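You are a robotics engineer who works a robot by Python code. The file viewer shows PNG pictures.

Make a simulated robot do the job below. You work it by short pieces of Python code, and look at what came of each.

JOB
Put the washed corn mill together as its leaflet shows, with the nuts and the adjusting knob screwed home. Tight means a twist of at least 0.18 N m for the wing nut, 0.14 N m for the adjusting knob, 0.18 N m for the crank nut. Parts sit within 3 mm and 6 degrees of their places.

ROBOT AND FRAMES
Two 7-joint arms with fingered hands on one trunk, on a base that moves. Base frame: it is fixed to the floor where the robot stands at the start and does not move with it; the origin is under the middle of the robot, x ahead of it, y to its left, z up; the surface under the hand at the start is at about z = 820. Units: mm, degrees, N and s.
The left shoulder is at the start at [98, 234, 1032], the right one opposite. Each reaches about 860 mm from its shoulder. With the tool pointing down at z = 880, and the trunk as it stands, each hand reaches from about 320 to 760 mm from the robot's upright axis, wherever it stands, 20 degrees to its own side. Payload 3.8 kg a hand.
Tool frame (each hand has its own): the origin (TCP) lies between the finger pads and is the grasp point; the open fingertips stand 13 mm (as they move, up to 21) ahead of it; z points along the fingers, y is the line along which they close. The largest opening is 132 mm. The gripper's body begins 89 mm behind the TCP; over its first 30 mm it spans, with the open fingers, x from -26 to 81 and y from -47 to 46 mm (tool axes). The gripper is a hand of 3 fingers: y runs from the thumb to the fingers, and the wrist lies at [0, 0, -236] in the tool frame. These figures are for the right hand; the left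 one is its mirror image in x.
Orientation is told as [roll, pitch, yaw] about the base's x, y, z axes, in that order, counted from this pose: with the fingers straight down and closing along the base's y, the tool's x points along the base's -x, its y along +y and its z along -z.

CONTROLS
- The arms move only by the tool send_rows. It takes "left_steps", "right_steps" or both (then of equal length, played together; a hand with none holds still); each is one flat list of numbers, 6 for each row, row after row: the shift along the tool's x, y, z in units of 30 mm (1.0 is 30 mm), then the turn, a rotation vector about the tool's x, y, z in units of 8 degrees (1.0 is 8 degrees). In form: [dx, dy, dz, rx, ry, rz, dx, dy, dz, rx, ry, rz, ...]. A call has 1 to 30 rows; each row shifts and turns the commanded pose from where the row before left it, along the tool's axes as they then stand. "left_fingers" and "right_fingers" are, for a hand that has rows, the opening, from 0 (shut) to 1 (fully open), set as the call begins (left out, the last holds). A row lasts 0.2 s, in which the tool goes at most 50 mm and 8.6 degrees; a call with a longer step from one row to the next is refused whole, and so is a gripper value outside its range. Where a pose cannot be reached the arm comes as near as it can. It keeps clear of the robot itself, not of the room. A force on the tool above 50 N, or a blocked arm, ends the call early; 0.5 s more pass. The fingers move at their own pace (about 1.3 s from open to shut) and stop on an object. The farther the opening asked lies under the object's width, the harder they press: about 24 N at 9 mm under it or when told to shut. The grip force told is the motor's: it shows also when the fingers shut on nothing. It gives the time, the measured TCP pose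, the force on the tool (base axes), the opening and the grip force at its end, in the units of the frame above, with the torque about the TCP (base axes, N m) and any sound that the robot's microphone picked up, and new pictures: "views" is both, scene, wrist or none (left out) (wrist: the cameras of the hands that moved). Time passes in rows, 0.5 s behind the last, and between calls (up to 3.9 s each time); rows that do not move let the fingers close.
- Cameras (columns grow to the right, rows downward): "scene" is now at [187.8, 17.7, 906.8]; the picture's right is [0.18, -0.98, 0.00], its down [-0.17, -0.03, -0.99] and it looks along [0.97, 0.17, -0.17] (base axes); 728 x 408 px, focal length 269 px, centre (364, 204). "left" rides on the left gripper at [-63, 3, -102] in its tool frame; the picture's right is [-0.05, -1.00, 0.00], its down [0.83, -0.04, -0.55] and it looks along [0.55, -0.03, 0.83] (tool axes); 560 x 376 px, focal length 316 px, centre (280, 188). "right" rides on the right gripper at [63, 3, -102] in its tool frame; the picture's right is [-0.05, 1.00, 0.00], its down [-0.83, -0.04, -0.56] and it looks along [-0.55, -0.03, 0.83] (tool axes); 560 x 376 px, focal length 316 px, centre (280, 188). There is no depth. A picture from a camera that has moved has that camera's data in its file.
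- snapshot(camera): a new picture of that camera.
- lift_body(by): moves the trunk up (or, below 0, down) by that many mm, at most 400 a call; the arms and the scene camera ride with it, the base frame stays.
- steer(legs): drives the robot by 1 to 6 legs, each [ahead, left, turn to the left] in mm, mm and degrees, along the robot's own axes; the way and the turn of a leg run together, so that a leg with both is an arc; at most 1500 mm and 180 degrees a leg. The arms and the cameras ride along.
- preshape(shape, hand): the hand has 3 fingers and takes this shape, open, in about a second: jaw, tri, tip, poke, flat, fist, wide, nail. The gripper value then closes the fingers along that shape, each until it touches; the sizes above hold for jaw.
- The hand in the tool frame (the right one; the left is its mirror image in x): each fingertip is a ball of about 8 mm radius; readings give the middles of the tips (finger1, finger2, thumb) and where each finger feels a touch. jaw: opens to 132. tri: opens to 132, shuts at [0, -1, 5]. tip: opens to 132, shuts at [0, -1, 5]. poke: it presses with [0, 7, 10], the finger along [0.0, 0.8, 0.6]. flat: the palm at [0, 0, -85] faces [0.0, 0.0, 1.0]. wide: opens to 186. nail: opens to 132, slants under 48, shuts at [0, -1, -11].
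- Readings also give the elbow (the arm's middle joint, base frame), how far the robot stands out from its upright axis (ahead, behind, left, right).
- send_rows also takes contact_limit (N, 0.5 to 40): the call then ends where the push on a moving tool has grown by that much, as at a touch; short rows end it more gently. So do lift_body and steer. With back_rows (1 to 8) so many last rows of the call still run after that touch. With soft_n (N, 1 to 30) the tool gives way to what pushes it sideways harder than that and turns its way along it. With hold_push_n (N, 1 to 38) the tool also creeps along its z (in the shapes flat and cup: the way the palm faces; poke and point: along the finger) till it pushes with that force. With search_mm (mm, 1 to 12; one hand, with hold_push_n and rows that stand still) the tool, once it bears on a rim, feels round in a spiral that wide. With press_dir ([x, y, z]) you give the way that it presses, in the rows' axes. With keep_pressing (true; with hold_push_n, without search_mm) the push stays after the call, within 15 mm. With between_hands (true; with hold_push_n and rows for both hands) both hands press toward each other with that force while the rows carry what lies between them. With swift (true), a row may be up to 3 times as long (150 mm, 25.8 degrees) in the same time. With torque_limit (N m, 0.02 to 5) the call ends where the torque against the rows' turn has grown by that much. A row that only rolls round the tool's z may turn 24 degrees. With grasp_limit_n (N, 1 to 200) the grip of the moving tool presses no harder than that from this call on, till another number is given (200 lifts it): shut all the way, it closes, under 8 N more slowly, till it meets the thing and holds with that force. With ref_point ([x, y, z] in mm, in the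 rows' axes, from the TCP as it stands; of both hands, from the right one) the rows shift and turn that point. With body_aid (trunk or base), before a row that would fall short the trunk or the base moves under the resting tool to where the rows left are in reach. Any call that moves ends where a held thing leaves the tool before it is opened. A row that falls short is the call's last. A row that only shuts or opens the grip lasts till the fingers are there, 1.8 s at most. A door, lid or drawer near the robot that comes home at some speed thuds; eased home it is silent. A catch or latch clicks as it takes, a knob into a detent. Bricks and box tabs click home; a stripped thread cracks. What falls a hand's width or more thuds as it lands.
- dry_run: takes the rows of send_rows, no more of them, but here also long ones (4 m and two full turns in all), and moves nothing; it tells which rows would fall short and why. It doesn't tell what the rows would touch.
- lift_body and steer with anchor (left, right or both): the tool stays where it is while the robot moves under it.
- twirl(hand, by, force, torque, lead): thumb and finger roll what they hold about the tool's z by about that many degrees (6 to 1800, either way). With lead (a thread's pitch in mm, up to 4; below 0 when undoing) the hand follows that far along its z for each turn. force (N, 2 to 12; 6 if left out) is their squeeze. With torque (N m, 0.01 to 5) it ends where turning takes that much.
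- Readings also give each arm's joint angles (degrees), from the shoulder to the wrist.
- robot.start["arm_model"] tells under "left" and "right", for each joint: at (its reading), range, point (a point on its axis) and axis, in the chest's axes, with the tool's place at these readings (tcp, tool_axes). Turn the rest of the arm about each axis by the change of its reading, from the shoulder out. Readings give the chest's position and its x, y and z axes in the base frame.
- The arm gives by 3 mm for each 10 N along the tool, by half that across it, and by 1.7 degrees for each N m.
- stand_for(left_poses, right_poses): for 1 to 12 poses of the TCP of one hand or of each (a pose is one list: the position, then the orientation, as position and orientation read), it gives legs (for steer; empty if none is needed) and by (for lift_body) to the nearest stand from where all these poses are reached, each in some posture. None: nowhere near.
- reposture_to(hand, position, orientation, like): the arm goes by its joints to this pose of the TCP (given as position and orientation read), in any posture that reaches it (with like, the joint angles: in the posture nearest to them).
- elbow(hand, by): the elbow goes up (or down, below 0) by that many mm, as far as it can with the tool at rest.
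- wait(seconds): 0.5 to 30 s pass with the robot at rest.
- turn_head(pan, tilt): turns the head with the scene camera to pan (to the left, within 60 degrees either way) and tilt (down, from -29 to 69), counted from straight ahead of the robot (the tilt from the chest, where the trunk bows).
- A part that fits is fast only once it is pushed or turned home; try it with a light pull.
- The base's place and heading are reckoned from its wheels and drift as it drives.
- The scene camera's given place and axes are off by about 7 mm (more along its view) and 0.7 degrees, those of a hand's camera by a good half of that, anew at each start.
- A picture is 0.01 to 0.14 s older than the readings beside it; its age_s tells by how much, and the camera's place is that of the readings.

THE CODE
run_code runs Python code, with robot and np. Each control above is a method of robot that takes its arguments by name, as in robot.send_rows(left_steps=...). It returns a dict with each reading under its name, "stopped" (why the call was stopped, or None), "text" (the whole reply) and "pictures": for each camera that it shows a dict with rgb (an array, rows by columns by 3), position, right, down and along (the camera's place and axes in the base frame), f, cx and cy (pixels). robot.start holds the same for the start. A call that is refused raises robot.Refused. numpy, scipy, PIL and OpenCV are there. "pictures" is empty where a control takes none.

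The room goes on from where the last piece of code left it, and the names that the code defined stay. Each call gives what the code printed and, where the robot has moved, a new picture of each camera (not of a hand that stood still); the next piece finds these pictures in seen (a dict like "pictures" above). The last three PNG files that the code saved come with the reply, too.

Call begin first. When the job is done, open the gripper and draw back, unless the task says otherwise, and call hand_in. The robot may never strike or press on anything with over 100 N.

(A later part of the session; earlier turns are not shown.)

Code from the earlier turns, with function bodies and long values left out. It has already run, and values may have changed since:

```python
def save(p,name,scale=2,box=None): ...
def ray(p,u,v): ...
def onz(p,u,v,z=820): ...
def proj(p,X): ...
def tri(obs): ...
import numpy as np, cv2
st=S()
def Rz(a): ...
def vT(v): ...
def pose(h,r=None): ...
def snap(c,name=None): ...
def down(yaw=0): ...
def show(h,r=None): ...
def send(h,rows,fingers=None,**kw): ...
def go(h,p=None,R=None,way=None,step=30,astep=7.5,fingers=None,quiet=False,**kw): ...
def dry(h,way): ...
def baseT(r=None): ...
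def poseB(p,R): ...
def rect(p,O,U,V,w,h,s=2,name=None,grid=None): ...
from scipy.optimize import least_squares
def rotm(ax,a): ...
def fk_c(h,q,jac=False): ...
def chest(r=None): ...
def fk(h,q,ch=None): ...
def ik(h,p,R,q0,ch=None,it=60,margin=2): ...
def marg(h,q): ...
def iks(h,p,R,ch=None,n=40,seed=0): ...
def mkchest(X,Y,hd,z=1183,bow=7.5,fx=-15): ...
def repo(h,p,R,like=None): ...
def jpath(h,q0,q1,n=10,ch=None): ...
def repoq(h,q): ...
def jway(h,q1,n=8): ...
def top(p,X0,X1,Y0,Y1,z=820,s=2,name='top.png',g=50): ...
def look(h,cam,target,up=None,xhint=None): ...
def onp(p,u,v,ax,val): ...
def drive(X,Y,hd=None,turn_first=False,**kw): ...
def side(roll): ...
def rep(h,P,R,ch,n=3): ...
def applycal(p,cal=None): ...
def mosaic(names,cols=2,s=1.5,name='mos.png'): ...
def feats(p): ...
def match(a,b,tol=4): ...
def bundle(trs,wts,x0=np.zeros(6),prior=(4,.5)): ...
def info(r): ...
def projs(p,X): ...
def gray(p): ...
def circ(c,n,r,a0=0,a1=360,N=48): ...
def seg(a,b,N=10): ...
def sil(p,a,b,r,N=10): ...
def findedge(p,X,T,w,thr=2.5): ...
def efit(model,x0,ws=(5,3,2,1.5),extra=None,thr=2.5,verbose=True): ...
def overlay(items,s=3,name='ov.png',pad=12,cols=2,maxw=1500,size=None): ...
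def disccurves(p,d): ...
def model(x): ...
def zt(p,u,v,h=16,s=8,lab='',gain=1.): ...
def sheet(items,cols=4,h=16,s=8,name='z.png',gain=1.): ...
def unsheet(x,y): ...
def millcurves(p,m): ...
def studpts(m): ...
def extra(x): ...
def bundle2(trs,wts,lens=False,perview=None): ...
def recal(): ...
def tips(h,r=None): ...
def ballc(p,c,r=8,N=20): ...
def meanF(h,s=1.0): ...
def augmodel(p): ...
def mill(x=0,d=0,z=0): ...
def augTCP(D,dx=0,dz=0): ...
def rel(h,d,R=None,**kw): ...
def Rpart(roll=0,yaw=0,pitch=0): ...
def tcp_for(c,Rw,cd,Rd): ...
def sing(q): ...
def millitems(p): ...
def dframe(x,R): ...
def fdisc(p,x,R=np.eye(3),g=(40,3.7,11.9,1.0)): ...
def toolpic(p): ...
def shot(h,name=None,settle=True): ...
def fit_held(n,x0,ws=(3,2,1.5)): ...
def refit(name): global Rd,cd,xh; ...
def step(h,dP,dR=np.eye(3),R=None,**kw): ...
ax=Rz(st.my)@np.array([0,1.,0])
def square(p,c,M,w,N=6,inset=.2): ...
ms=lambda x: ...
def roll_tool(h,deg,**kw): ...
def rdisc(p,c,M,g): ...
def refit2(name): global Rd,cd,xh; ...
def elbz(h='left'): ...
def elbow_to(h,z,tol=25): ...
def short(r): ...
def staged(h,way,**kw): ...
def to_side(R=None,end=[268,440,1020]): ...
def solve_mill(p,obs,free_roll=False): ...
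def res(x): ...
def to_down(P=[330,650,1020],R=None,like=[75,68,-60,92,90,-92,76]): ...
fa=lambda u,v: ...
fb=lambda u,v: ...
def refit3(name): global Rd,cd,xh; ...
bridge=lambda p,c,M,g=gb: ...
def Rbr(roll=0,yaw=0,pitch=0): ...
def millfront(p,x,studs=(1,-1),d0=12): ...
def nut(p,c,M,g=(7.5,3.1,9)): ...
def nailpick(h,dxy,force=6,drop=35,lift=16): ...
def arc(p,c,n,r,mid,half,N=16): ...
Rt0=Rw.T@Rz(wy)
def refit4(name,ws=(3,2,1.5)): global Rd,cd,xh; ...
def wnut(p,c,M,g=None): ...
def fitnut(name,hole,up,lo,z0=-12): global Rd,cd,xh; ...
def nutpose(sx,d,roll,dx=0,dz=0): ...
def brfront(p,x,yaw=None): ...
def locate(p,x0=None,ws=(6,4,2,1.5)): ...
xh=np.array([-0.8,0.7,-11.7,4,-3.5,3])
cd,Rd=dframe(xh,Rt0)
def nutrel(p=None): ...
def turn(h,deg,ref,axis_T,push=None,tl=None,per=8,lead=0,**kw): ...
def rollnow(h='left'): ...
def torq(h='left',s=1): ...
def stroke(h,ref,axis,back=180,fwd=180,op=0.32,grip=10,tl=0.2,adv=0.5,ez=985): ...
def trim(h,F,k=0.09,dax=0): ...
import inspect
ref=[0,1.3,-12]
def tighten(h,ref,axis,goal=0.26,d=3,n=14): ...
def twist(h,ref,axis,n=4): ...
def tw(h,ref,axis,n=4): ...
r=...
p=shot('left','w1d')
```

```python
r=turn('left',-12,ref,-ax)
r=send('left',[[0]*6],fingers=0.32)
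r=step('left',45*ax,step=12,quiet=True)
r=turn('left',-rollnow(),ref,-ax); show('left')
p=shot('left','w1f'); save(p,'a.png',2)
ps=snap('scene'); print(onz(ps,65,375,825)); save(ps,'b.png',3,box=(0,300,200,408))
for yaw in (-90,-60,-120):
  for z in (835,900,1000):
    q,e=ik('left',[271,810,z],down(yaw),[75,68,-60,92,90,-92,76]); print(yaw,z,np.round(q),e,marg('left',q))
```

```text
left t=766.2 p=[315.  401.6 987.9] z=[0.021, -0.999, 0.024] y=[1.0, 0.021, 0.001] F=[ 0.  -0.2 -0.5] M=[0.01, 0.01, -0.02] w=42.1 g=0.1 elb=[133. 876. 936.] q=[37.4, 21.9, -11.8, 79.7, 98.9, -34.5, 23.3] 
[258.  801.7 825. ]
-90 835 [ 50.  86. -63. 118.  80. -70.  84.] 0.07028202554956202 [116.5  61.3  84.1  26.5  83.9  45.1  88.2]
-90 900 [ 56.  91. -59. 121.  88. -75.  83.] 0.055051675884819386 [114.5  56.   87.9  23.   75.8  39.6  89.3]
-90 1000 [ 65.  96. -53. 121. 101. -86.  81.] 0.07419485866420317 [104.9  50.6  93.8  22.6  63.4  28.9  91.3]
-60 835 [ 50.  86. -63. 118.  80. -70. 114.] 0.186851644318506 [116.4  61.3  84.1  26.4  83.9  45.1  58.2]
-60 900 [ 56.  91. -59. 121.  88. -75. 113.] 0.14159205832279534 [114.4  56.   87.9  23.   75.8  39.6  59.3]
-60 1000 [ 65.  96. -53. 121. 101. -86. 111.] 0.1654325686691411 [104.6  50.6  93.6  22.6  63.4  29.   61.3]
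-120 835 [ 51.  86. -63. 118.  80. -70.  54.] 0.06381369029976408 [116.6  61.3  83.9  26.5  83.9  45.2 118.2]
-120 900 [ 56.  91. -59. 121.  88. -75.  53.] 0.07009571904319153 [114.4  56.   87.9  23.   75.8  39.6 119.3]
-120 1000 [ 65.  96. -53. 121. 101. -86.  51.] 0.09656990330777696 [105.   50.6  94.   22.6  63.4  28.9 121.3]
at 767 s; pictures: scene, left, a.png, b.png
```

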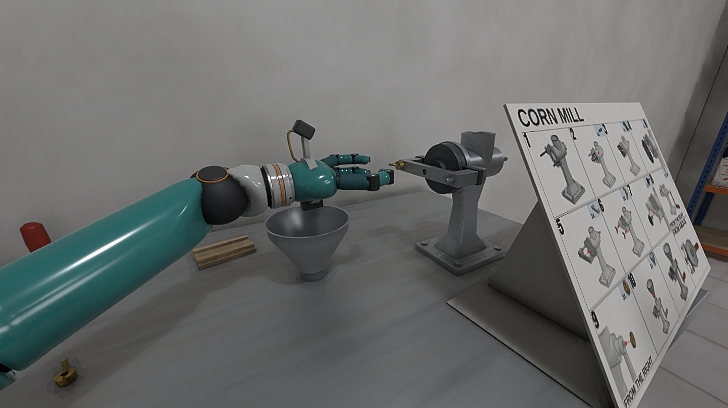

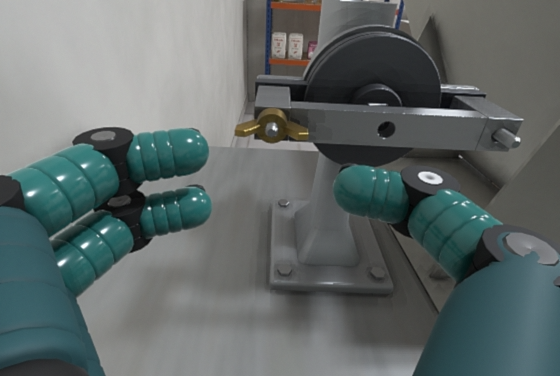

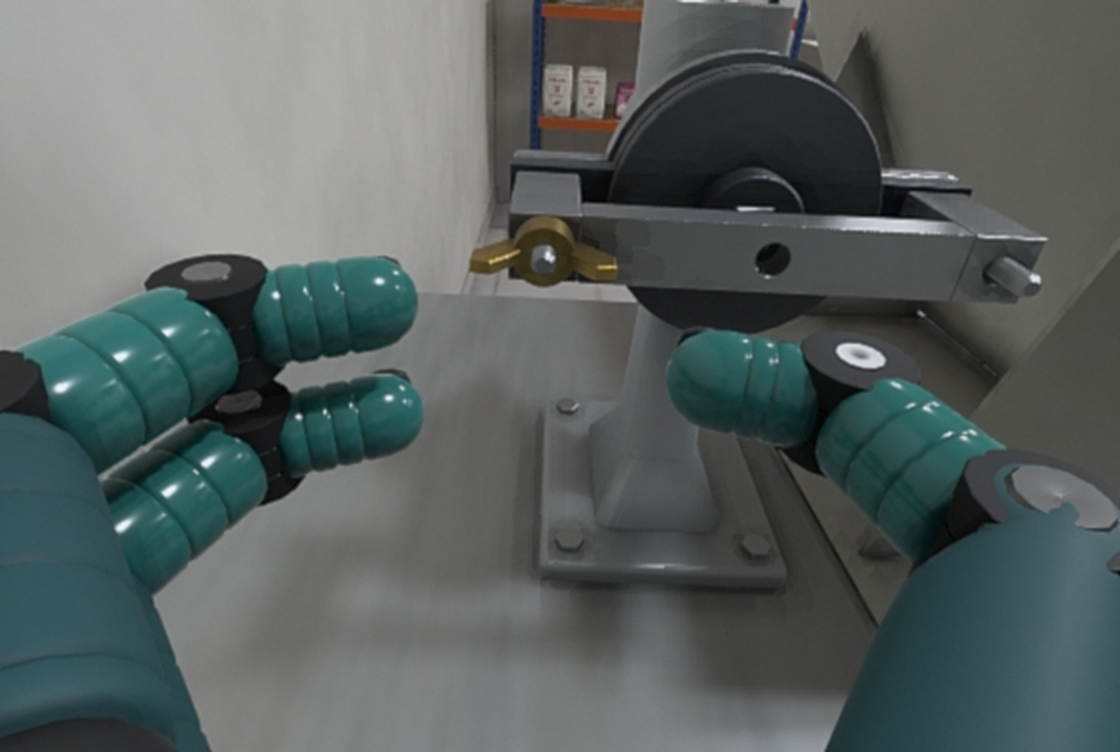

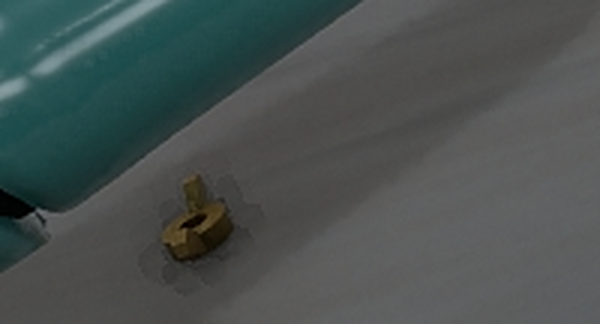

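```python
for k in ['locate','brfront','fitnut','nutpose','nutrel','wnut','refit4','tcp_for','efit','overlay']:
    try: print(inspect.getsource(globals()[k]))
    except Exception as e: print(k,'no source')
print(locate(st.pics['w1f']))
r=to_down(P=[290,720,1010]); show('left'); info(st.last)
```

```text
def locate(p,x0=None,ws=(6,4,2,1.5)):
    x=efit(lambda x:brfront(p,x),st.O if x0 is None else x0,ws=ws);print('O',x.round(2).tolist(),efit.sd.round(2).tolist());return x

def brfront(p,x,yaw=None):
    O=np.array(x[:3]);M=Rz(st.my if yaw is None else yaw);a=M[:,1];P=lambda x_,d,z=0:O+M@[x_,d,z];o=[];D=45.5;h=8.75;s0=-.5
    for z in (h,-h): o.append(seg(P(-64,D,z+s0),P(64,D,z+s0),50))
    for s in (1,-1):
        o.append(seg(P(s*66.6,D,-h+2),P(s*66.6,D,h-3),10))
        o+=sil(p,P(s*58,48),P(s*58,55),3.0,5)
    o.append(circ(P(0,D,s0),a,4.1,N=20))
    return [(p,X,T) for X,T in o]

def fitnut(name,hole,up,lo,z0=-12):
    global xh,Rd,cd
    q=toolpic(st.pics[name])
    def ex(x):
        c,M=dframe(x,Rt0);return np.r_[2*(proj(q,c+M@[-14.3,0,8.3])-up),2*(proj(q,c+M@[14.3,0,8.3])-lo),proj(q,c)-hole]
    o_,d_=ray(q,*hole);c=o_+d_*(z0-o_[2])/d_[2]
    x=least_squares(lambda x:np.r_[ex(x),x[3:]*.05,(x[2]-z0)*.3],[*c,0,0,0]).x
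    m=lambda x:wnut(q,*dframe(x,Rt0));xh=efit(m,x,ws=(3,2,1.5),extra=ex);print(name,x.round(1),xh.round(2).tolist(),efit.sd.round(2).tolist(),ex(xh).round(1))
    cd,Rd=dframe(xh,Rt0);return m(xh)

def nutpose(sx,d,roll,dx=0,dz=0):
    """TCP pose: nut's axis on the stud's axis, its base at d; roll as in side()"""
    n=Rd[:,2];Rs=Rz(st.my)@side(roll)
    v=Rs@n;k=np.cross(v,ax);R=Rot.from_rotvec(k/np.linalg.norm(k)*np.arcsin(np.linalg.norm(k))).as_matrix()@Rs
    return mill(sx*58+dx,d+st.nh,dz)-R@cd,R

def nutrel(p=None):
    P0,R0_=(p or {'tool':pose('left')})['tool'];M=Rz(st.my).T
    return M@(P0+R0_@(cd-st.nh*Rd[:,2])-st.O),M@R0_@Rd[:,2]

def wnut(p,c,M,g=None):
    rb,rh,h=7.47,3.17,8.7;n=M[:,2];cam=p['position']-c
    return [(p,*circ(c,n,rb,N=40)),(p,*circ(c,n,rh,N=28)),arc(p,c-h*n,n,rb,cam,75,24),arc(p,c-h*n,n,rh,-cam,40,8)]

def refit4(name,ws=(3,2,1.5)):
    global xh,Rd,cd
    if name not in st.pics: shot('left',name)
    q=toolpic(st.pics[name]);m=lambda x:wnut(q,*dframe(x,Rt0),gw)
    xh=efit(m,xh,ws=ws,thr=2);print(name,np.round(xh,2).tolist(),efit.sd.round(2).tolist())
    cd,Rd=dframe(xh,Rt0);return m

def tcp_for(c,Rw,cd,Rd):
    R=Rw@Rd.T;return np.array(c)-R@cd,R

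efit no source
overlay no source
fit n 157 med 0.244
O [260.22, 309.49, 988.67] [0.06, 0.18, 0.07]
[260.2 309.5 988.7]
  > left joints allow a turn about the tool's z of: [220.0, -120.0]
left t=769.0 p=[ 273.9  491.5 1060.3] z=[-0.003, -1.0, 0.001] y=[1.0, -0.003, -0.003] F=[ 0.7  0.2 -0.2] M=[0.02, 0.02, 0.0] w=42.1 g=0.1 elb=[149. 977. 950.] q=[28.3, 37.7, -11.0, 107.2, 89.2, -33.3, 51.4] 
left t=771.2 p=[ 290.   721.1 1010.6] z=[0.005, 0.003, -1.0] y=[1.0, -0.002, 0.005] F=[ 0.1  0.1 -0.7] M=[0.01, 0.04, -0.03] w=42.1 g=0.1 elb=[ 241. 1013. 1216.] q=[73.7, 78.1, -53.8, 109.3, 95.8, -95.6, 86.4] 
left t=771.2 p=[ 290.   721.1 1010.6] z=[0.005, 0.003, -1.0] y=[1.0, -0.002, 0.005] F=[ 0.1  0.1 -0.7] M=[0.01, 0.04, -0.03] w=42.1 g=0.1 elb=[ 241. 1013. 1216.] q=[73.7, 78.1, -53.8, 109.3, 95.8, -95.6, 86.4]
at 771 s; pictures: scene, left
```

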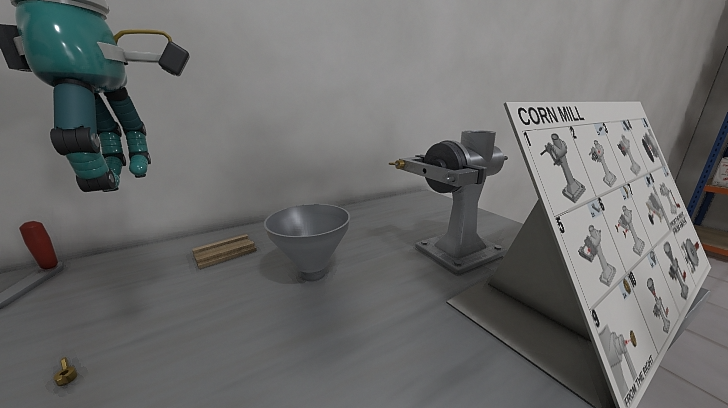

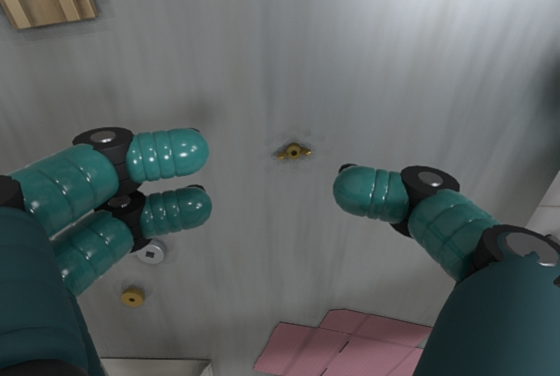

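```python
st.O=np.array([260.0,309.8,989.0])
p=shot('left','n2a')
c=onz(p,293,152,828.2); a=onz(p,276,157,836.5); b=onz(p,312,151,836.5); print(c,a,b)
wy=np.degrees(np.arctan2(*(a-b)[1::-1])); print(wy)
r=go('left',[c[0],c[1],900],down(-180+wy),step=25,astep=8); info(r)
p=shot('left','n2b'); save(p,'a.png',2)
```

```text
[270.7 806.2 828.2] [287.6 808.3 836.5] [252.9 800.  836.5]
13.446286978148766
left t=774.2 p=[271.4 804.4 898.9] z=[-0.002, -0.0, -1.0] y=[0.233, -0.972, 0.0] F=[-0.4  0.2 -0.3] M=[0.03, -0.01, -0.01] w=42.1 g=0.0 elb=[ 206. 1091. 1203.] q=[52.9, 89.7, -55.1, 120.7, 87.6, -77.1, 6.6] 
  > left joints allow a turn about the tool's z of: [170.0, -160.0]
at 775 s; pictures: scene, left, a.png
```

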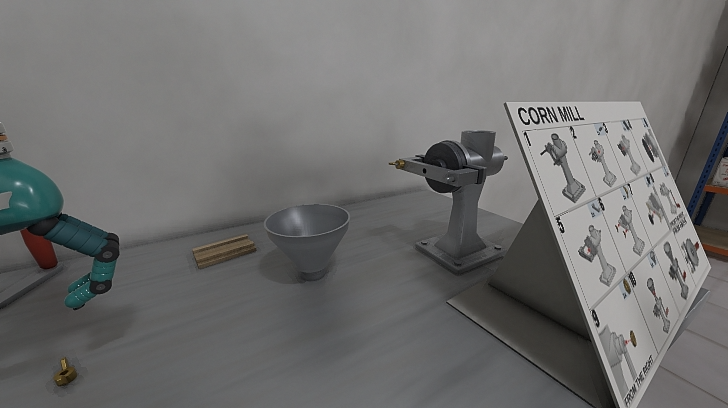

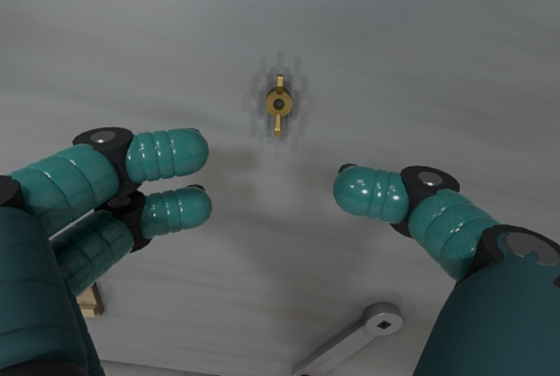

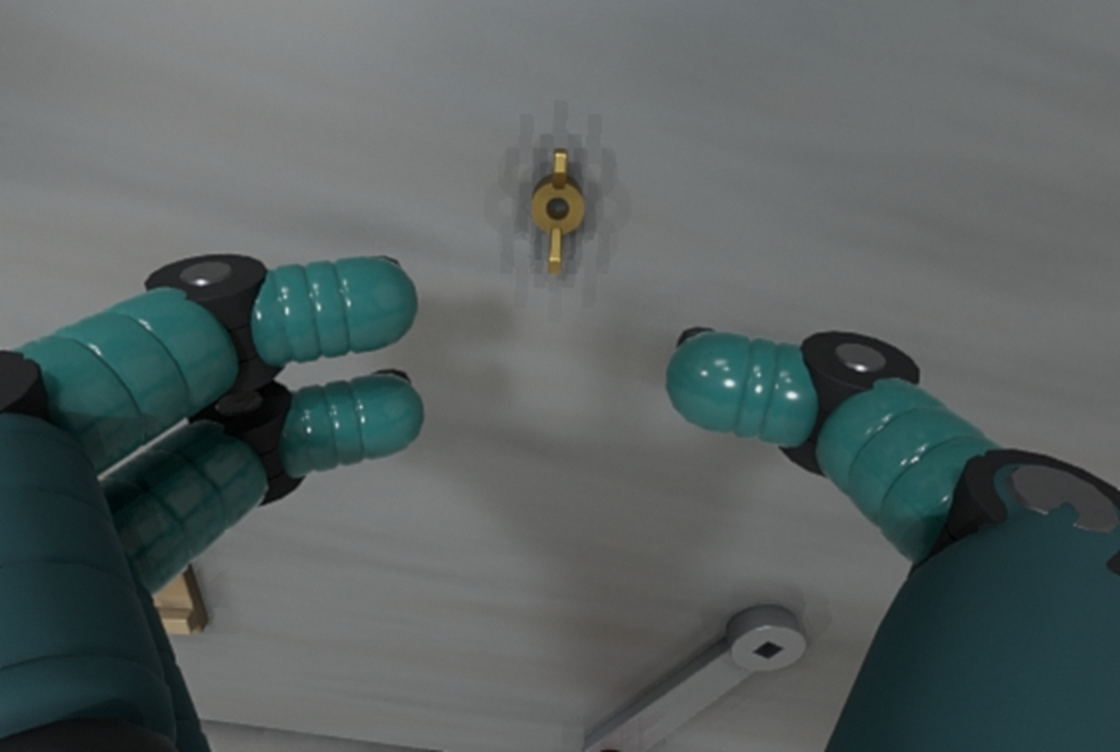

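```python
p=st.pics['n2b']
c=onz(p,557.7/2-.25,208/2-.25,828.2); a=onz(p,560.5/2-.25,160/2,836.5); b=onz(p,554.5/2-.25,266/2,836.5); print(c,a,b,np.degrees(np.arctan2(*(b-a)[1::-1])))
print(tri([(st.pics['n2a'],293,152),(p,278.6,103.75)]))
wy=np.degrees(np.arctan2(*(b-a)[1::-1]))
r=go('left',[c[0],c[1],845],down(-180+wy),step=15,astep=8,fingers=0.24)
p=shot('left','n2c'); save(p,'a.png',2)
```

```text
[270.2 806.8 828.2] [255.3 803.4 836.5] [284.  809.9 836.5] 12.87471423964019
(array([270.6, 806.9, 826.9]), [array([-0.,  0.]), array([-0. , -0.1])])
left t=775.8 p=[269.2 806.9 844.8] z=[-0.003, -0.001, -1.0] y=[0.223, -0.975, 0.0] F=[-0.4  0.  -0.1] M=[0.02, 0.02, 0.03] w=31.7 g=0.0 elb=[ 211. 1085. 1179.] q=[49.9, 85.9, -60.4, 118.1, 81.1, -71.7, 6.7]
at 776 s; pictures: scene, left, a.png
```

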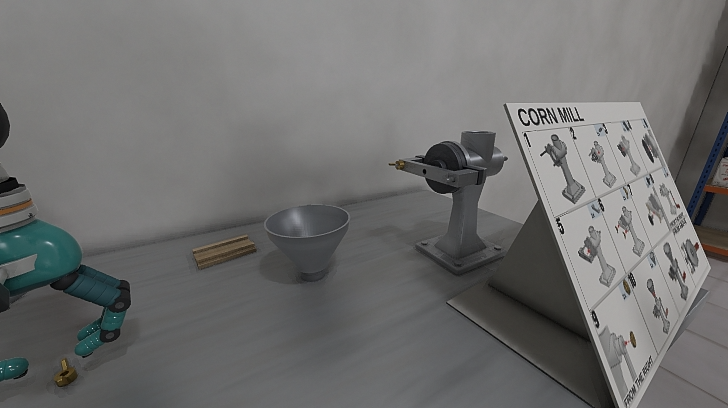

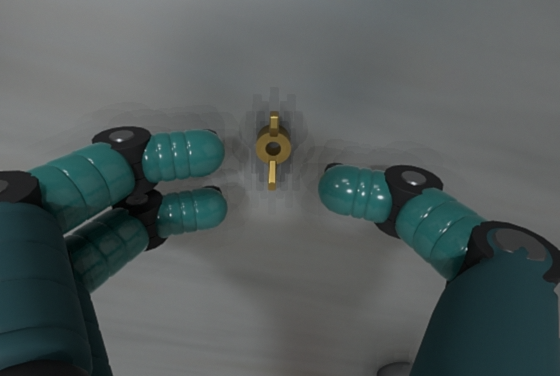

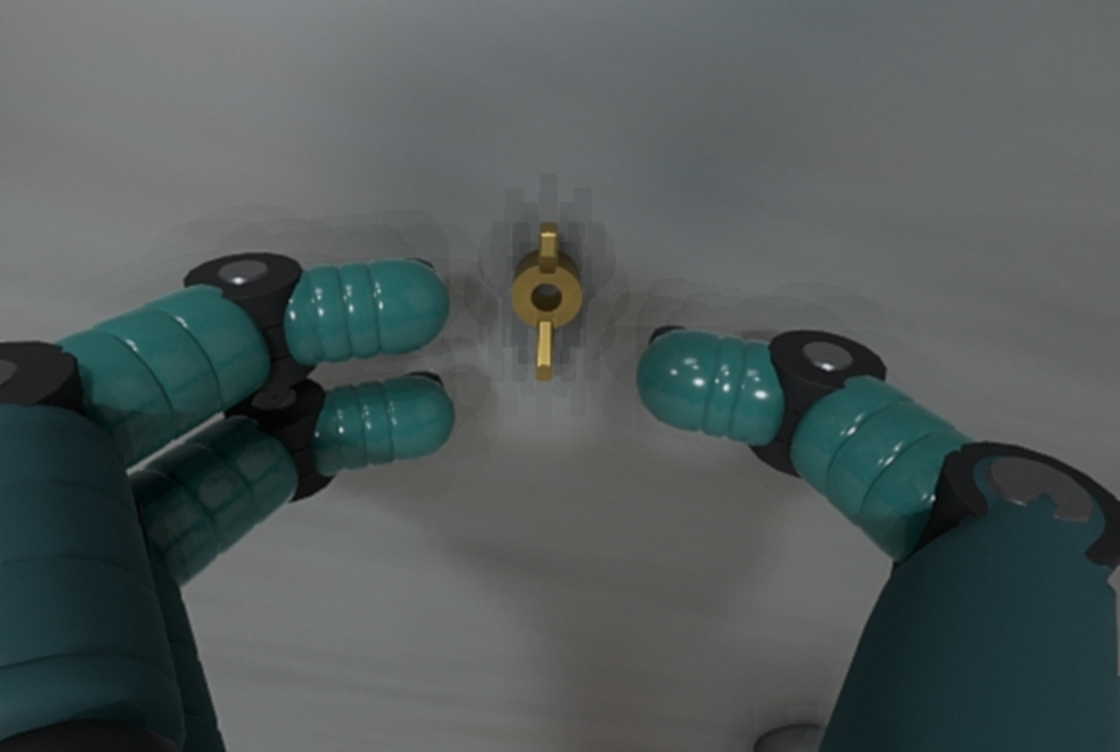

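```python
p=st.pics['n2c']
c=onz(p,546.5/2-.25,297/2-.25,828.0); P,R=p['tool']; print(c,P,R.T@(c-P))
d=c-P-R@np.array([0,1.0,0])
r=nailpick('left',d[:2],force=7)
p=shot('left','n2d'); save(p,'a.png',4,box=(200,120,360,250))
```

```text
[268.6 807.4 828. ] [269.  807.2 845.5] [-0.3 -0.4 17.5]
touch z [269.7 809.  816.5] True None
left t=783.9 p=[269.1 807.2 815.3] z=[-0.001, -0.002, -1.0] y=[0.223, -0.975, 0.002] F=[0.1 0.3 2.6] M=[-0.04, 0.04, 0.02] w=5.9 g=7.3 elb=[ 214. 1082. 1164.] q=[47.5, 83.3, -61.8, 116.1, 77.5, -69.3, 7.0] 
    left_touch [[-9.7, 5.1, -9.5], [10.3, 5.5, -9.2], [0.3, -7.1, -12.1]]
[[-12.2, 7.8, -10.8], [11.7, 8.2, -12.1], [0.0, -14.4, -13.4]]
left t=785.2 p=[269.3 808.7 831.4] z=[-0.002, -0.0, -1.0] y=[0.225, -0.974, 0.0] F=[-1.  -0.3  1.2] M=[0.02, -0.01, -0.01] w=5.3 g=6.7 elb=[ 212. 1084. 1173.] q=[48.4, 84.8, -60.8, 117.4, 79.2, -70.5, 6.9] 
    left_touch [[-9.1, 2.2, -11.7], [9.8, 4.1, -11.3], [0.3, -6.6, -12.3]]
[[-12.2, 7.8, -10.8], [12.3, 9.2, -10.6], [0.0, -14.4, -13.4]]
at 786 s; pictures: scene, left, a.png
```

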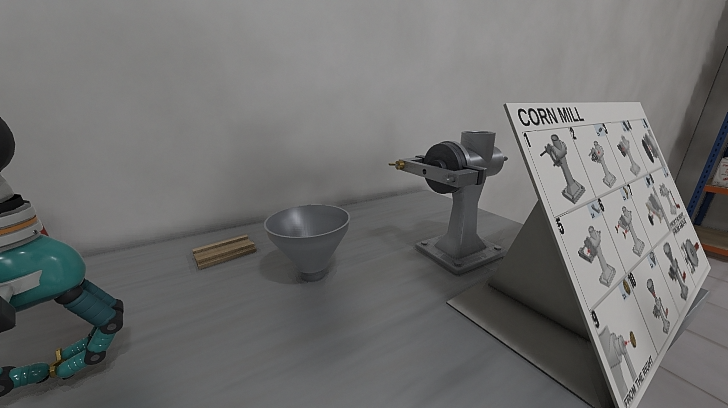

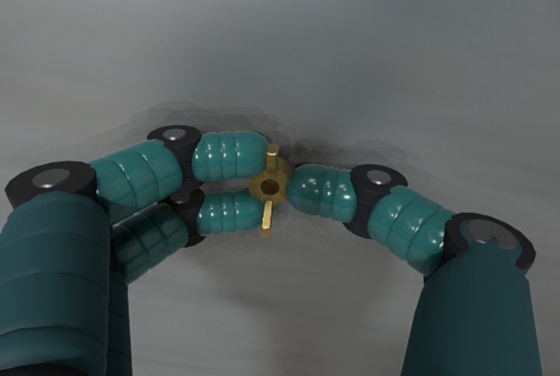

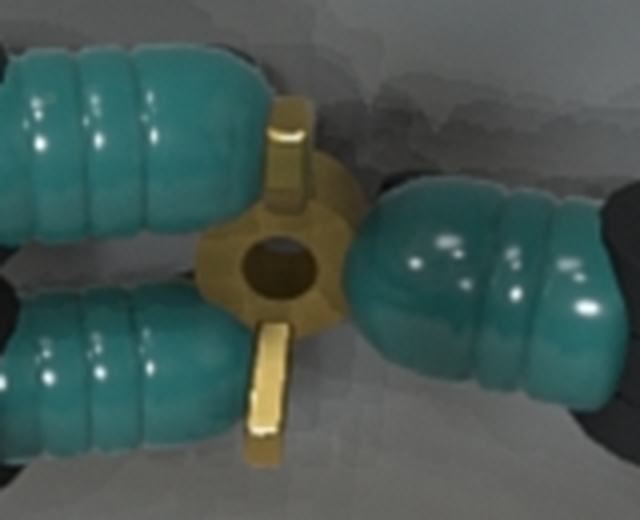

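```python
r=step('left',[0,0,50],step=8,quiet=True)
r=go('left',way=[([280,780,980],down(-130)),([320,680,1020],down(-90))],step=20,astep=6); info(r)
ok=to_side(end=[225,440,1015]); print(ok); show('left')
p=shot('left','n2e'); save(p,'a.png',4,box=(200,120,360,250))
```

```text
left t=790.7 p=[ 320.6  678.8 1019.4] z=[-0.002, -0.005, -1.0] y=[1.0, -0.0, -0.002] F=[-0.6 -0.3 -0.3] M=[-0.01, 0.03, 0.0] w=5.1 g=6.8 elb=[ 254.  968. 1206.] q=[77.9, 69.9, -54.9, 97.2, 93.4, -98.7, 82.5] 
    left_touch [[-8.9, 2.7, -10.9], [10.8, 3.1, -10.3], [-0.5, -7.5, -12.3]]
  > left joints allow a turn about the tool's z of: [250.0, -90.0]
    [ 325.  611. 1019.] 1152 [ 62.  67. -37. 100.  89. -82.  80.]
    [ 301.  551. 1030.] 1088 [ 48.  61. -23. 107.  82. -64.  81.]
    [ 280.  490. 1031.] 1017 [ 38.  50. -20. 108.  77. -43.  74.]
    [ 225.  440. 1014.] 944 [ 30.  35. -25. 106.  76. -21.  59.]
True
left t=797.6 p=[ 224.8  440.3 1014.2] z=[0.003, -1.0, -0.002] y=[1.0, 0.003, 0.0] F=[-1.1 -0.9 -0.7] M=[-0.0, 0.02, -0.01] w=5.0 g=7.7 elb=[144. 955. 944.] q=[30.4, 35.3, -25.0, 106.3, 76.4, -21.2, 59.0] 
    left_touch [[-9.1, 2.8, -11.3], [9.8, 2.8, -10.6], [-0.5, -6.9, -11.8]]
at 798 s; pictures: scene, left, a.png
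```

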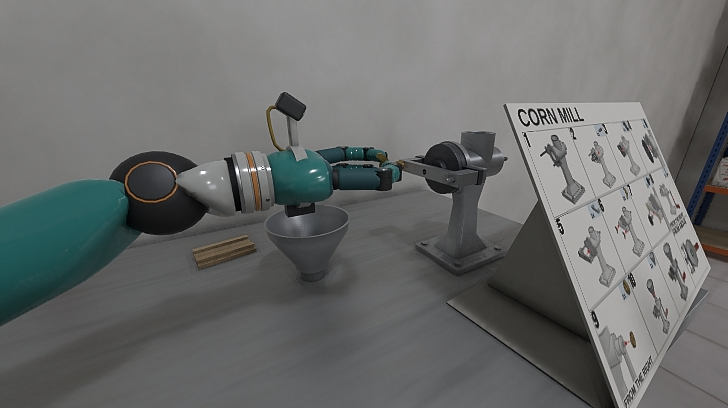

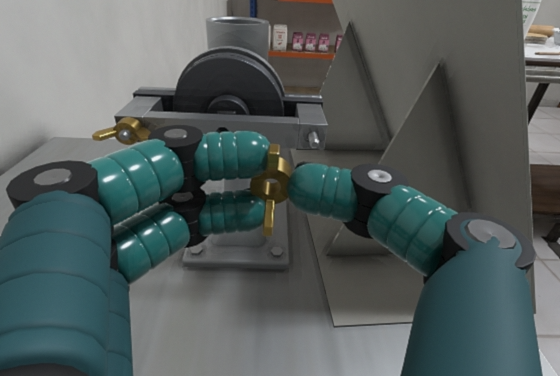

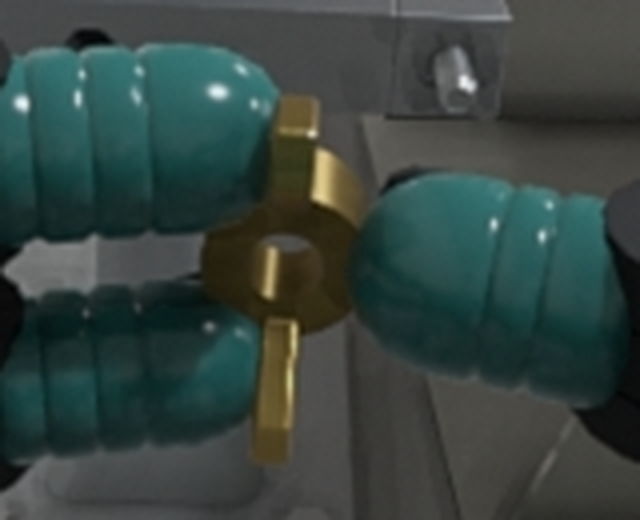

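```python
Z=lambda x,y:np.array([200+x/4-.4,120+y/4-.4])
it=fitnut('n2e',Z(286,266),Z(297,133),Z(272,428))
print(cd,Rd[:,2],st.nh)
overlay(it,s=8)
for ro in (-90,-45,0,45,90):
    P,R=nutpose(-1,60,ro); q,e=ik('left',P,R,st.last['left_joint angles']); print(ro,P,np.round(q),round(e,2))
```

```text
fit n 46 med 0.537
n2e [  6.3   0.1  -0.7   1.2 -14.4  -2.3] [6.35, 0.61, -0.27, -2.41, -13.49, -2.75] [0.29, 0.07, 0.41, 0.5, 0.4, 0.17] [ 0.  -0.   0.  -0.1 -1.1 -2.5]
[ 6.3  0.6 -0.3] [-0.2 -0.  -1. ] 8.7
-90 [207.  378.8 989.6] [ 21.  -8.  -6. 102.  46. -34. 134.] 0.21
-45 [204.8 378.8 993.8] [ 27.  14. -24.  95.  87. -10.  73.] 0.13
0 [200.2 378.7 995.2] [ 29.  13. -18.  89. 112. -26.   4.] 0.02
45 [196.  378.6 993. ] [ 34.  18. -19.  87. 109. -35. -32.] 0.14
90 [194.6 378.6 988.4] [ 39.  27. -26.  90.  99. -33. -57.] 0.09
at 798 s; pictures: ov.png
```

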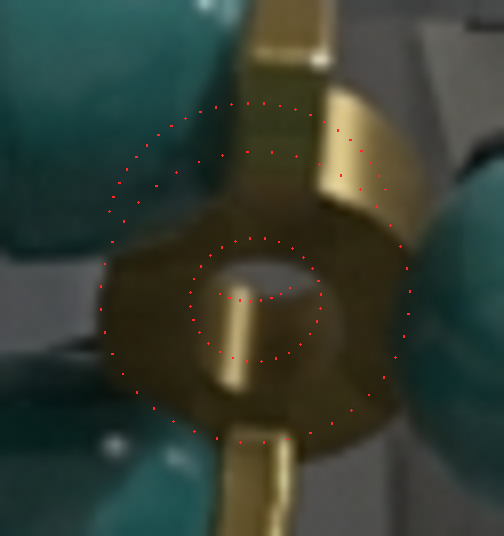

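```python
print(list(st.pics.keys())[-30:]); print(Rt0)
from PIL import Image
def crop(n,box,s=7):
    im=Image.fromarray(st.pics[n]['rgb']).crop(box); return im.resize((im.width*s,im.height*s),Image.BICUBIC)
def strip(items,name='a.png',s=7,gain=1.0):
    ims=[crop(n,b,s) for n,b in items]; W=sum(i.width for i in ims);H=max(i.height for i in ims);o=Image.new('RGB',(W,H));x=0
    for i in ims: o.paste(i,(x,0));x+=i.width
    o=Image.fromarray(np.clip(np.array(o)*gain,0,255).astype(np.uint8));o.save(name)
strip([('n2c',(248,100,298,200)),('w1a',(248,130,298,230)),('n2d',(248,140,298,240)),('n2e',(248,140,298,240))],gain=1.5)
```

```text
['B6', 'B7', 'B8', 'B9', 'B10', 'B11', 'W1', 'W2', 'W3', 'W4', 'W5', 'W6', 'W7', 'W8', 'W9', 'W10', 'W11', 'W12', 'W13', 'w1a', 'w1b', 'w1c', 'w1d', 'w1e', 'w1f', 'n2a', 'n2b', 'n2c', 'n2d', 'n2e']
[[ 1.  0.  0.]
 [ 0. -1.  0.]
 [ 0.  0. -1.]]
at 798 s; pictures: a.png
```

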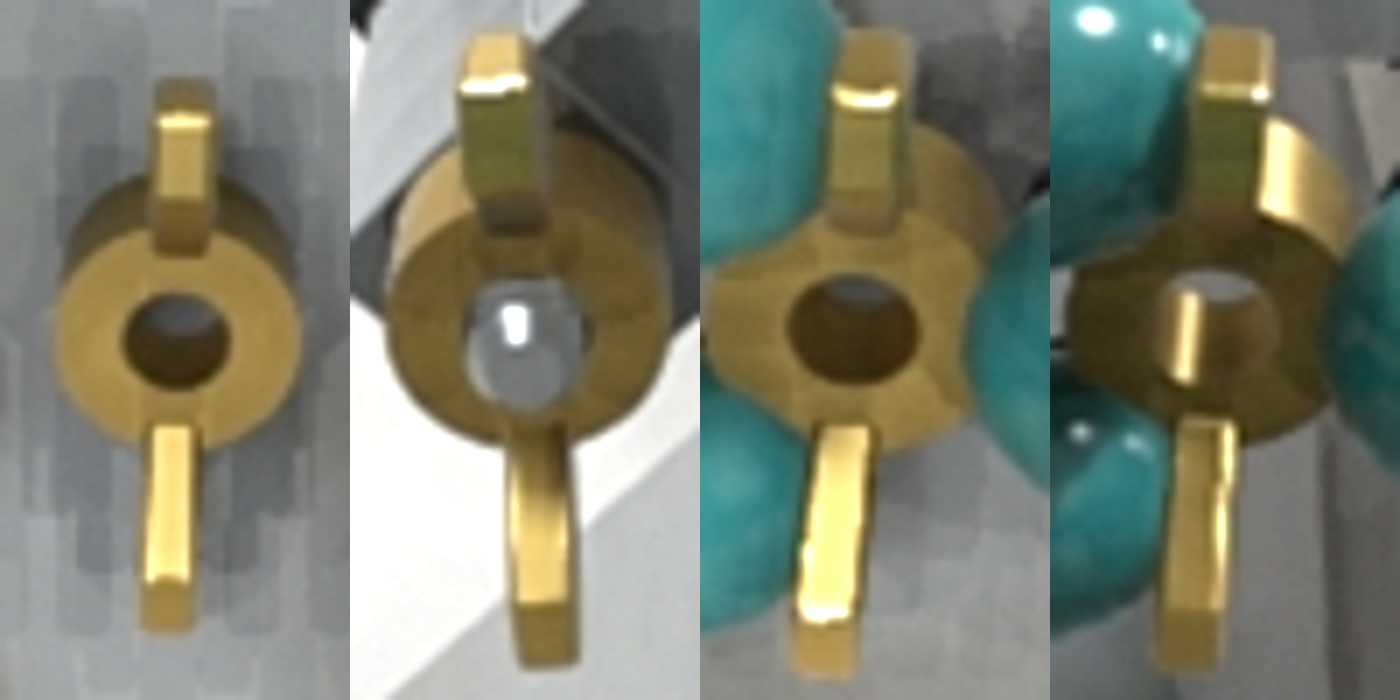

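```python
S=lambda x,y,b:np.array([b[0]+x/7-.43,b[1]+y/7-.43])
p=st.pics['n2c'];b=(248,100)
c=onz(p,*S(177,341,b),828.2)
def wp(up,lo):
    f=lambda x:np.r_[proj(p,c+Rz(x[2])@[-x[0],0,x[1]])-up,proj(p,c+Rz(x[2])@[x[0],0,x[1]])-lo]
    s=least_squares(f,[14,6,13]);return s.x,s.fun
g1=wp(S(185,120,b),S(168,582,b));g2=wp(S(186,80,b),S(167,632,b));print(g1,g2)
st.wg=(g1[0][:2],g2[0][:2])
def fitnut2(name,hole,up,lo,up2,lo2,z0=-12):
    global xh,Rd,cd
    q=toolpic(st.pics[name]);(r1,h1),(r2,h2)=st.wg
    def ex(x):
        c,M=dframe(x,Rt0);return np.r_[2*(proj(q,c+M@[-r1,0,h1])-up),2*(proj(q,c+M@[r1,0,h1])-lo),2*(proj(q,c+M@[-r2,0,h2])-up2),2*(proj(q,c+M@[r2,0,h2])-lo2),2*(proj(q,c)-hole),(x[2]-z0)*.5]
    o_,d_=ray(q,*hole);c=o_+d_*(z0-o_[2])/d_[2]
    x=least_squares(lambda x:np.r_[ex(x),x[3:]*.05],[*c,0,0,0]).x
    m=lambda x:wnut(q,*dframe(x,Rt0));xh=efit(m,x,ws=(2,1.5),extra=ex);print(name,x.round(1),xh.round(2).tolist(),efit.sd.round(2).tolist(),ex(xh).round(1))
    cd,Rd=dframe(xh,Rt0);return m(xh)
b=(248,140)
it=fitnut2('n2e',S(165,327,b),S(183,93,b),S(142,612,b),S(186,30,b),S(139,672,b))
print(cd,Rd[:,2].round(3).tolist()); overlay(it,s=8)
```

```text
(array([15.1,  3.3, 13.1]), array([0., 0., 0., 0.])) (array([17.9,  4.7, 13.2]), array([-0., -0., -0., -0.]))
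fit n 83 med 0.518
n2e [  0.1   0.1 -11.9   1.4  -1.5  -1.8] [0.89, -0.05, -10.61, 3.21, -3.91, -1.61] [0.23, 0.04, 0.35, 0.5, 0.37, 0.12] [ 0.2 -5.   0.7 -0.  -0.1 -0.1 -0.  -0.1  0.8  0.8  0.7]
[  0.9  -0.1 -10.6] [-0.069, 0.055, -0.996]
at 798 s; pictures: ov.png
```

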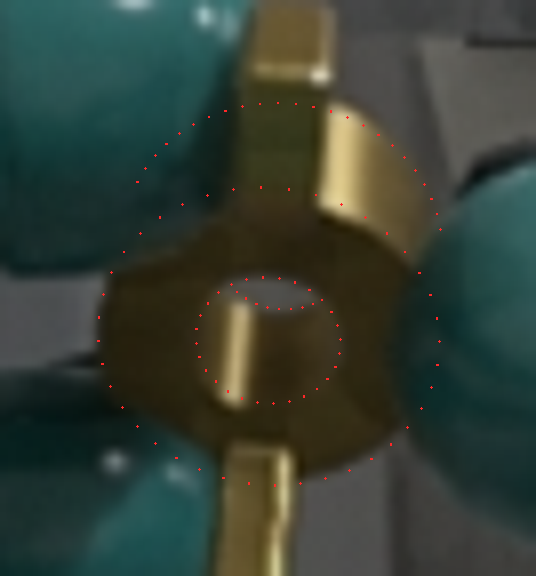

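```python
def fitnut3(name,hole,up2,lo2,z0=-11.5):
    global xh,Rd,cd
    q=toolpic(st.pics[name]);(r1,h1),(r2,h2)=st.wg
    def ex(x):
        c,M=dframe(x,Rt0);return np.r_[(proj(q,c+M@[-r2,0,h2])-up2),(proj(q,c+M@[r2,0,h2])-lo2),(proj(q,c)-hole),(x[2]-z0)*.5]
    o_,d_=ray(q,*hole);c=o_+d_*(z0-o_[2])/d_[2]
    x=least_squares(lambda x:np.r_[ex(x),x[3:]*.05],[*c,0,0,0]).x
    m=lambda x:wnut(q,*dframe(x,Rt0));xh=efit(m,x,ws=(2,1.5),extra=ex);print(name,x.round(1),xh.round(2).tolist(),efit.sd.round(2).tolist(),ex(xh).round(1))
    cd,Rd=dframe(xh,Rt0);return m(xh)
it=fitnut3('n2e',S(165,327,b),S(186,30,b),S(139,672,b))
P,R=nutpose(-1,78,0); print(P,R[:,2])
r=go('left',P,R,step=12,astep=4); info(r)
p=shot('left','n2f'); save(p,'a.png',2)
O=locate(p)
strip([('n2f',(235,110,315,240))],'b.png',gain=1.4)
```

```text
fit n 79 med 0.424
n2e [  0.1   0.1 -11.6   1.2  -2.7  -1.7] [0.93, -0.09, -10.51, 3.19, -4.05, -1.59] [0.31, 0.04, 0.5, 0.69, 0.48, 0.26] [ 0.1 -0.2  0.1 -0.1  0.5  0.3  0.5]
[201.3 385.1 990.7] [ 0.1 -1.   0.1]
left t=799.8 p=[200.4 385.  990.3] z=[0.07, -0.995, 0.071] y=[0.998, 0.07, -0.005] F=[-0.6 -0.7  0.5] M=[0.01, 0.04, 0.01] w=5.0 g=6.8 elb=[108. 904. 910.] q=[30.7, 22.6, -27.9, 99.1, 64.7, -15.0, 59.0] 
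    left_touch [[-9.2, 2.3, -11.5], [10.2, 3.5, -11.9], [1.9, -6.4, -12.4]]
  > left joints allow a turn about the tool's z of: [360.0, -140.0]
fit n 104 med 0.244
O [259.22, 310.3, 989.09] [0.06, 0.16, 0.06]
at 800 s; pictures: scene, left, a.png, b.png
```

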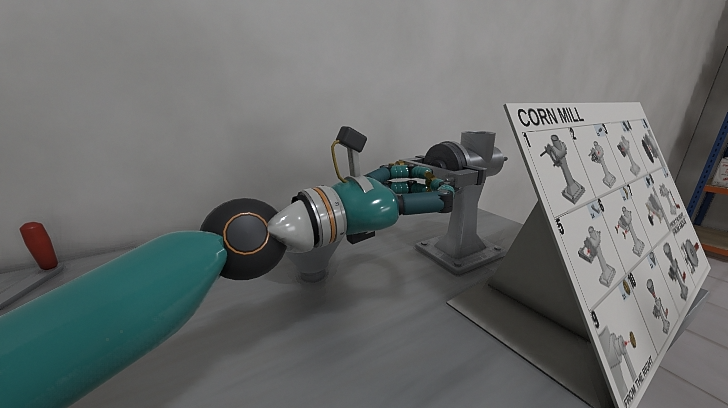

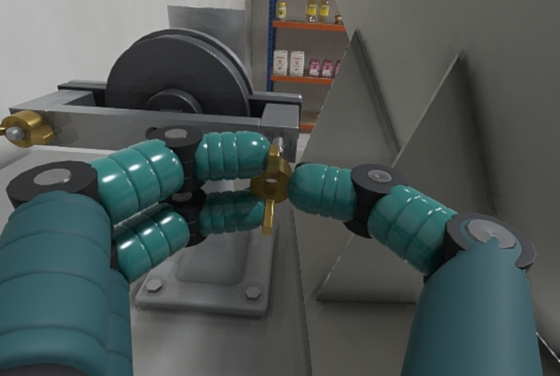

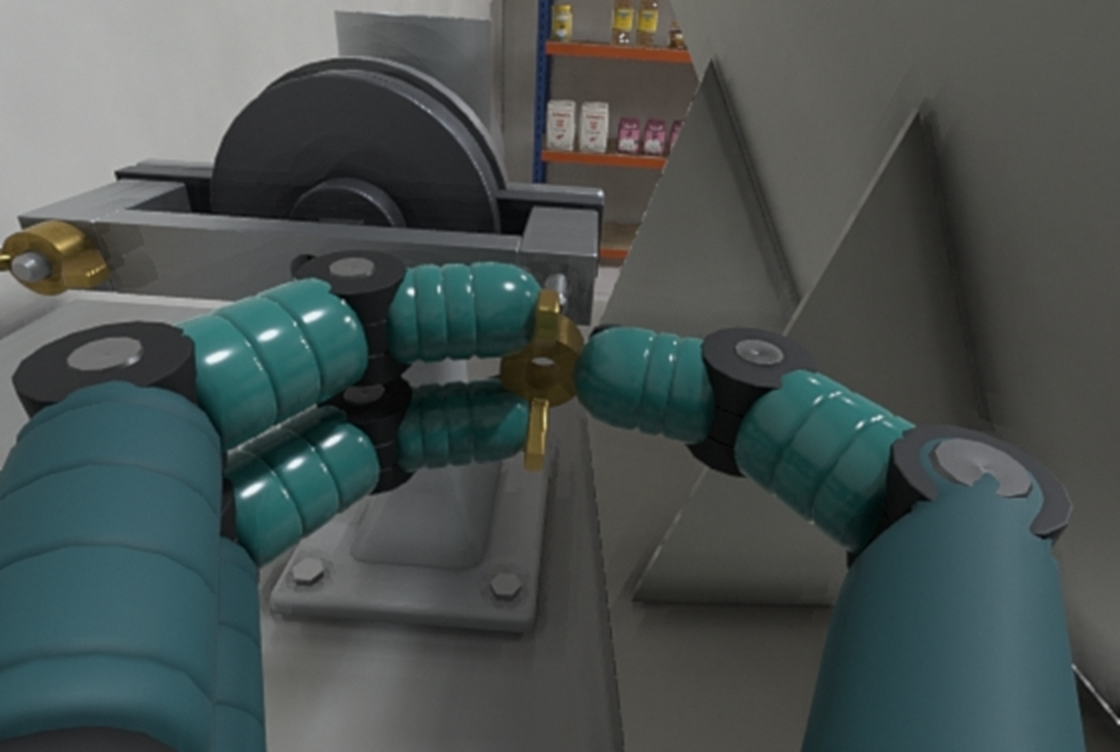

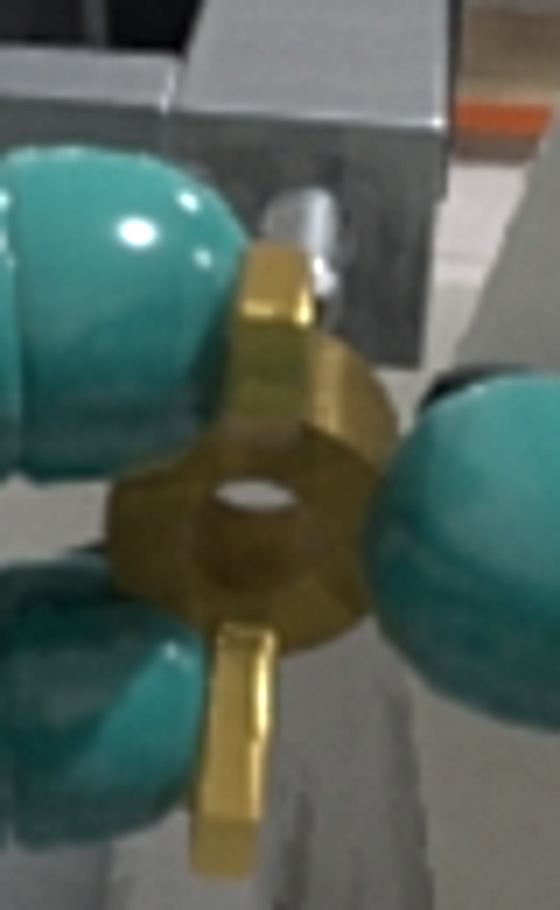

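```python
r=step('left',12*ax,quiet=True)
print(baseT())
r=drive(-332,740,-38,anchor='left'); print(baseT(), r['stopped']); show('left')
elbow_to('left',975); show('left')
p=shot('left','n2g'); save(p,'a.png',2)
O=locate(p); 
```

```text
[-232.1  739.6  -38. ]
base [-333.3  740.3  -37.7] None [655.0, 280.0, 425.0, 620.0]
[-333.3  740.3  -37.7] None
left t=804.6 p=[199.  394.3 992. ] z=[0.07, -0.995, 0.07] y=[0.998, 0.07, -0.005] F=[-0.8  0.4 -0.2] M=[0.0, -0.05, 0.0] w=4.9 g=7.5 elb=[ 40. 891. 940.] q=[37.0, 25.9, -20.8, 83.3, 106.7, -22.3, 21.0] 
    left_touch [[-10.3, 3.1, -11.1], [9.3, 2.4, -11.1], [0.0, -7.4, -12.0]]
left t=805.7 p=[198.9 394.9 991.7] z=[0.068, -0.995, 0.069] y=[0.998, 0.068, -0.006] F=[0.1 0.6 0.2] M=[-0.03, 0.01, -0.03] w=4.9 g=6.8 elb=[ 75. 906. 971.] q=[41.5, 34.9, -34.0, 83.6, 135.9, -12.8, 2.3] 
    left_touch [[-10.5, 2.9, -10.4], [10.3, 2.7, -10.6], [0.5, -6.5, -12.1]]
fit n 114 med 0.25
O [257.87, 309.81, 990.1] [0.05, 0.16, 0.06]
at 806 s; pictures: scene, right, left, a.png
```

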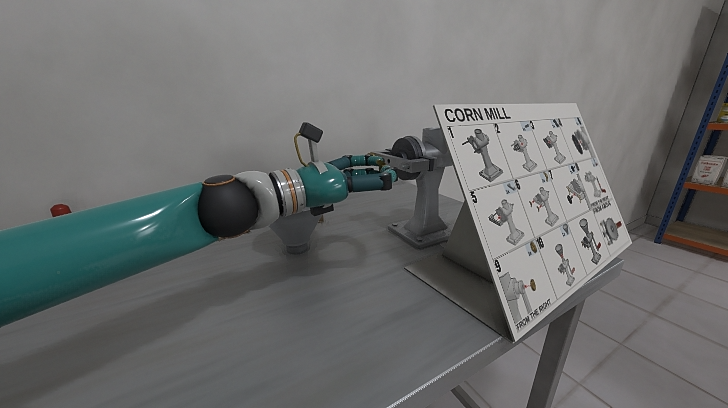

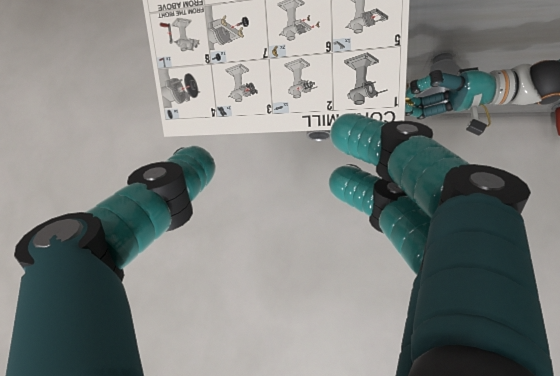

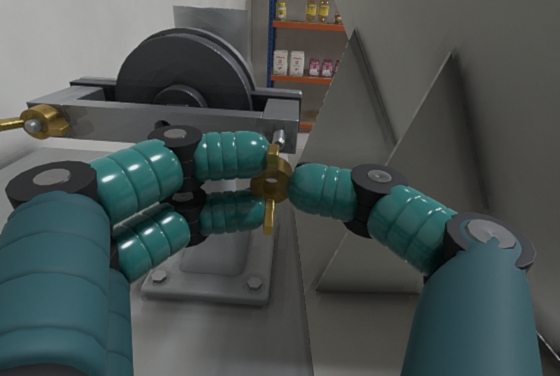

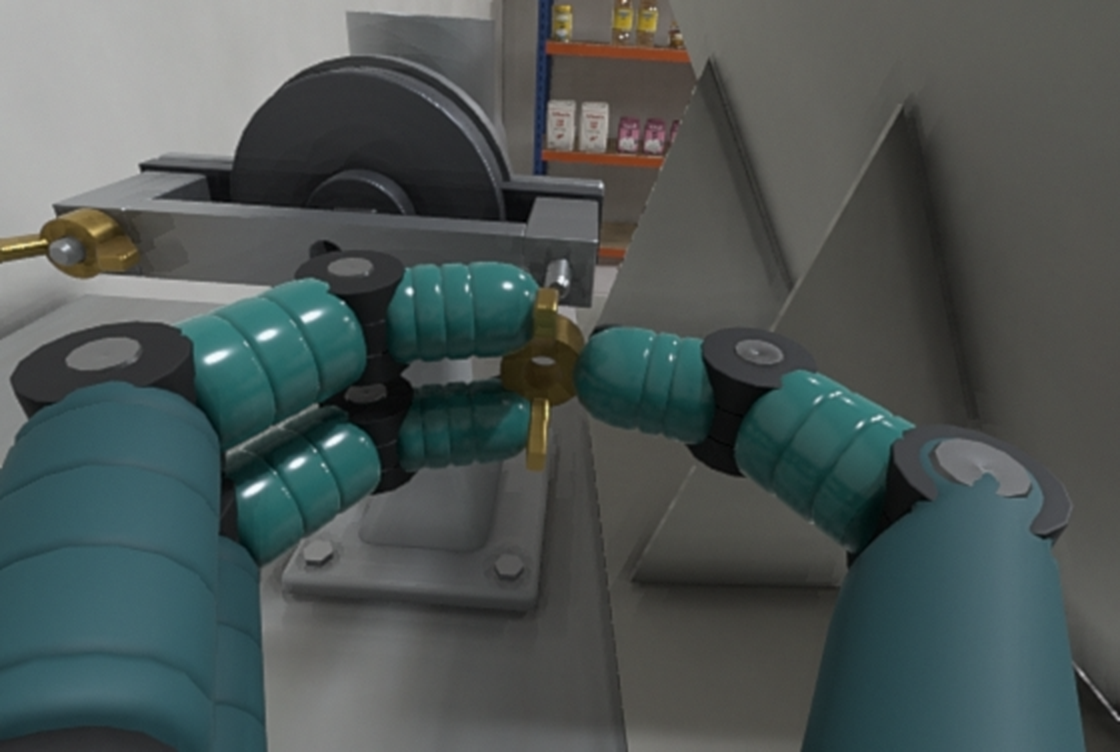

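```python
st.O=O.copy(); print(nutrel(st.pics['n2g']))
elbow_to('left',935)
way=[nutpose(-1,82,-30),nutpose(-1,78,-60),nutpose(-1,70,-100)]
r=go('left',way=way,step=12,astep=6); info(r)
p=shot('left','n2h'); save(p,'a.png',2)
O=locate(p); st.O=O.copy(); print(nutrel(p))
strip([('n2h',(235,110,315,240))],'b.png',gain=1.4)
```

```text
(array([-57.8,  88.4,   0.2]), array([0., 1., 0.]))
left t=811.3 p=[200.9 380.4 987.9] z=[0.078, -0.995, -0.069] y=[-0.184, 0.053, -0.981] F=[-0.4  0.1 -0.3] M=[0.03, 0.02, 0.02] w=5.0 g=7.5 elb=[ 119.  908. 1033.] q=[53.5, 43.7, -51.9, 85.0, 140.7, -2.7, 111.8] 
    left_touch [[-9.7, 3.1, -10.7], [9.1, 2.8, -11.6], [0.1, -8.5, -12.0]]
  > left joints allow a turn about the tool's z of: [320.0, -80.0]
fit n 64 med 0.145
O [258.07, 315.11, 990.51] [0.06, 0.21, 0.03]
(array([-57.4,  67.4,  -1.3]), array([-0.,  1.,  0.]))
at 812 s; pictures: scene, left, a.png, b.png
```

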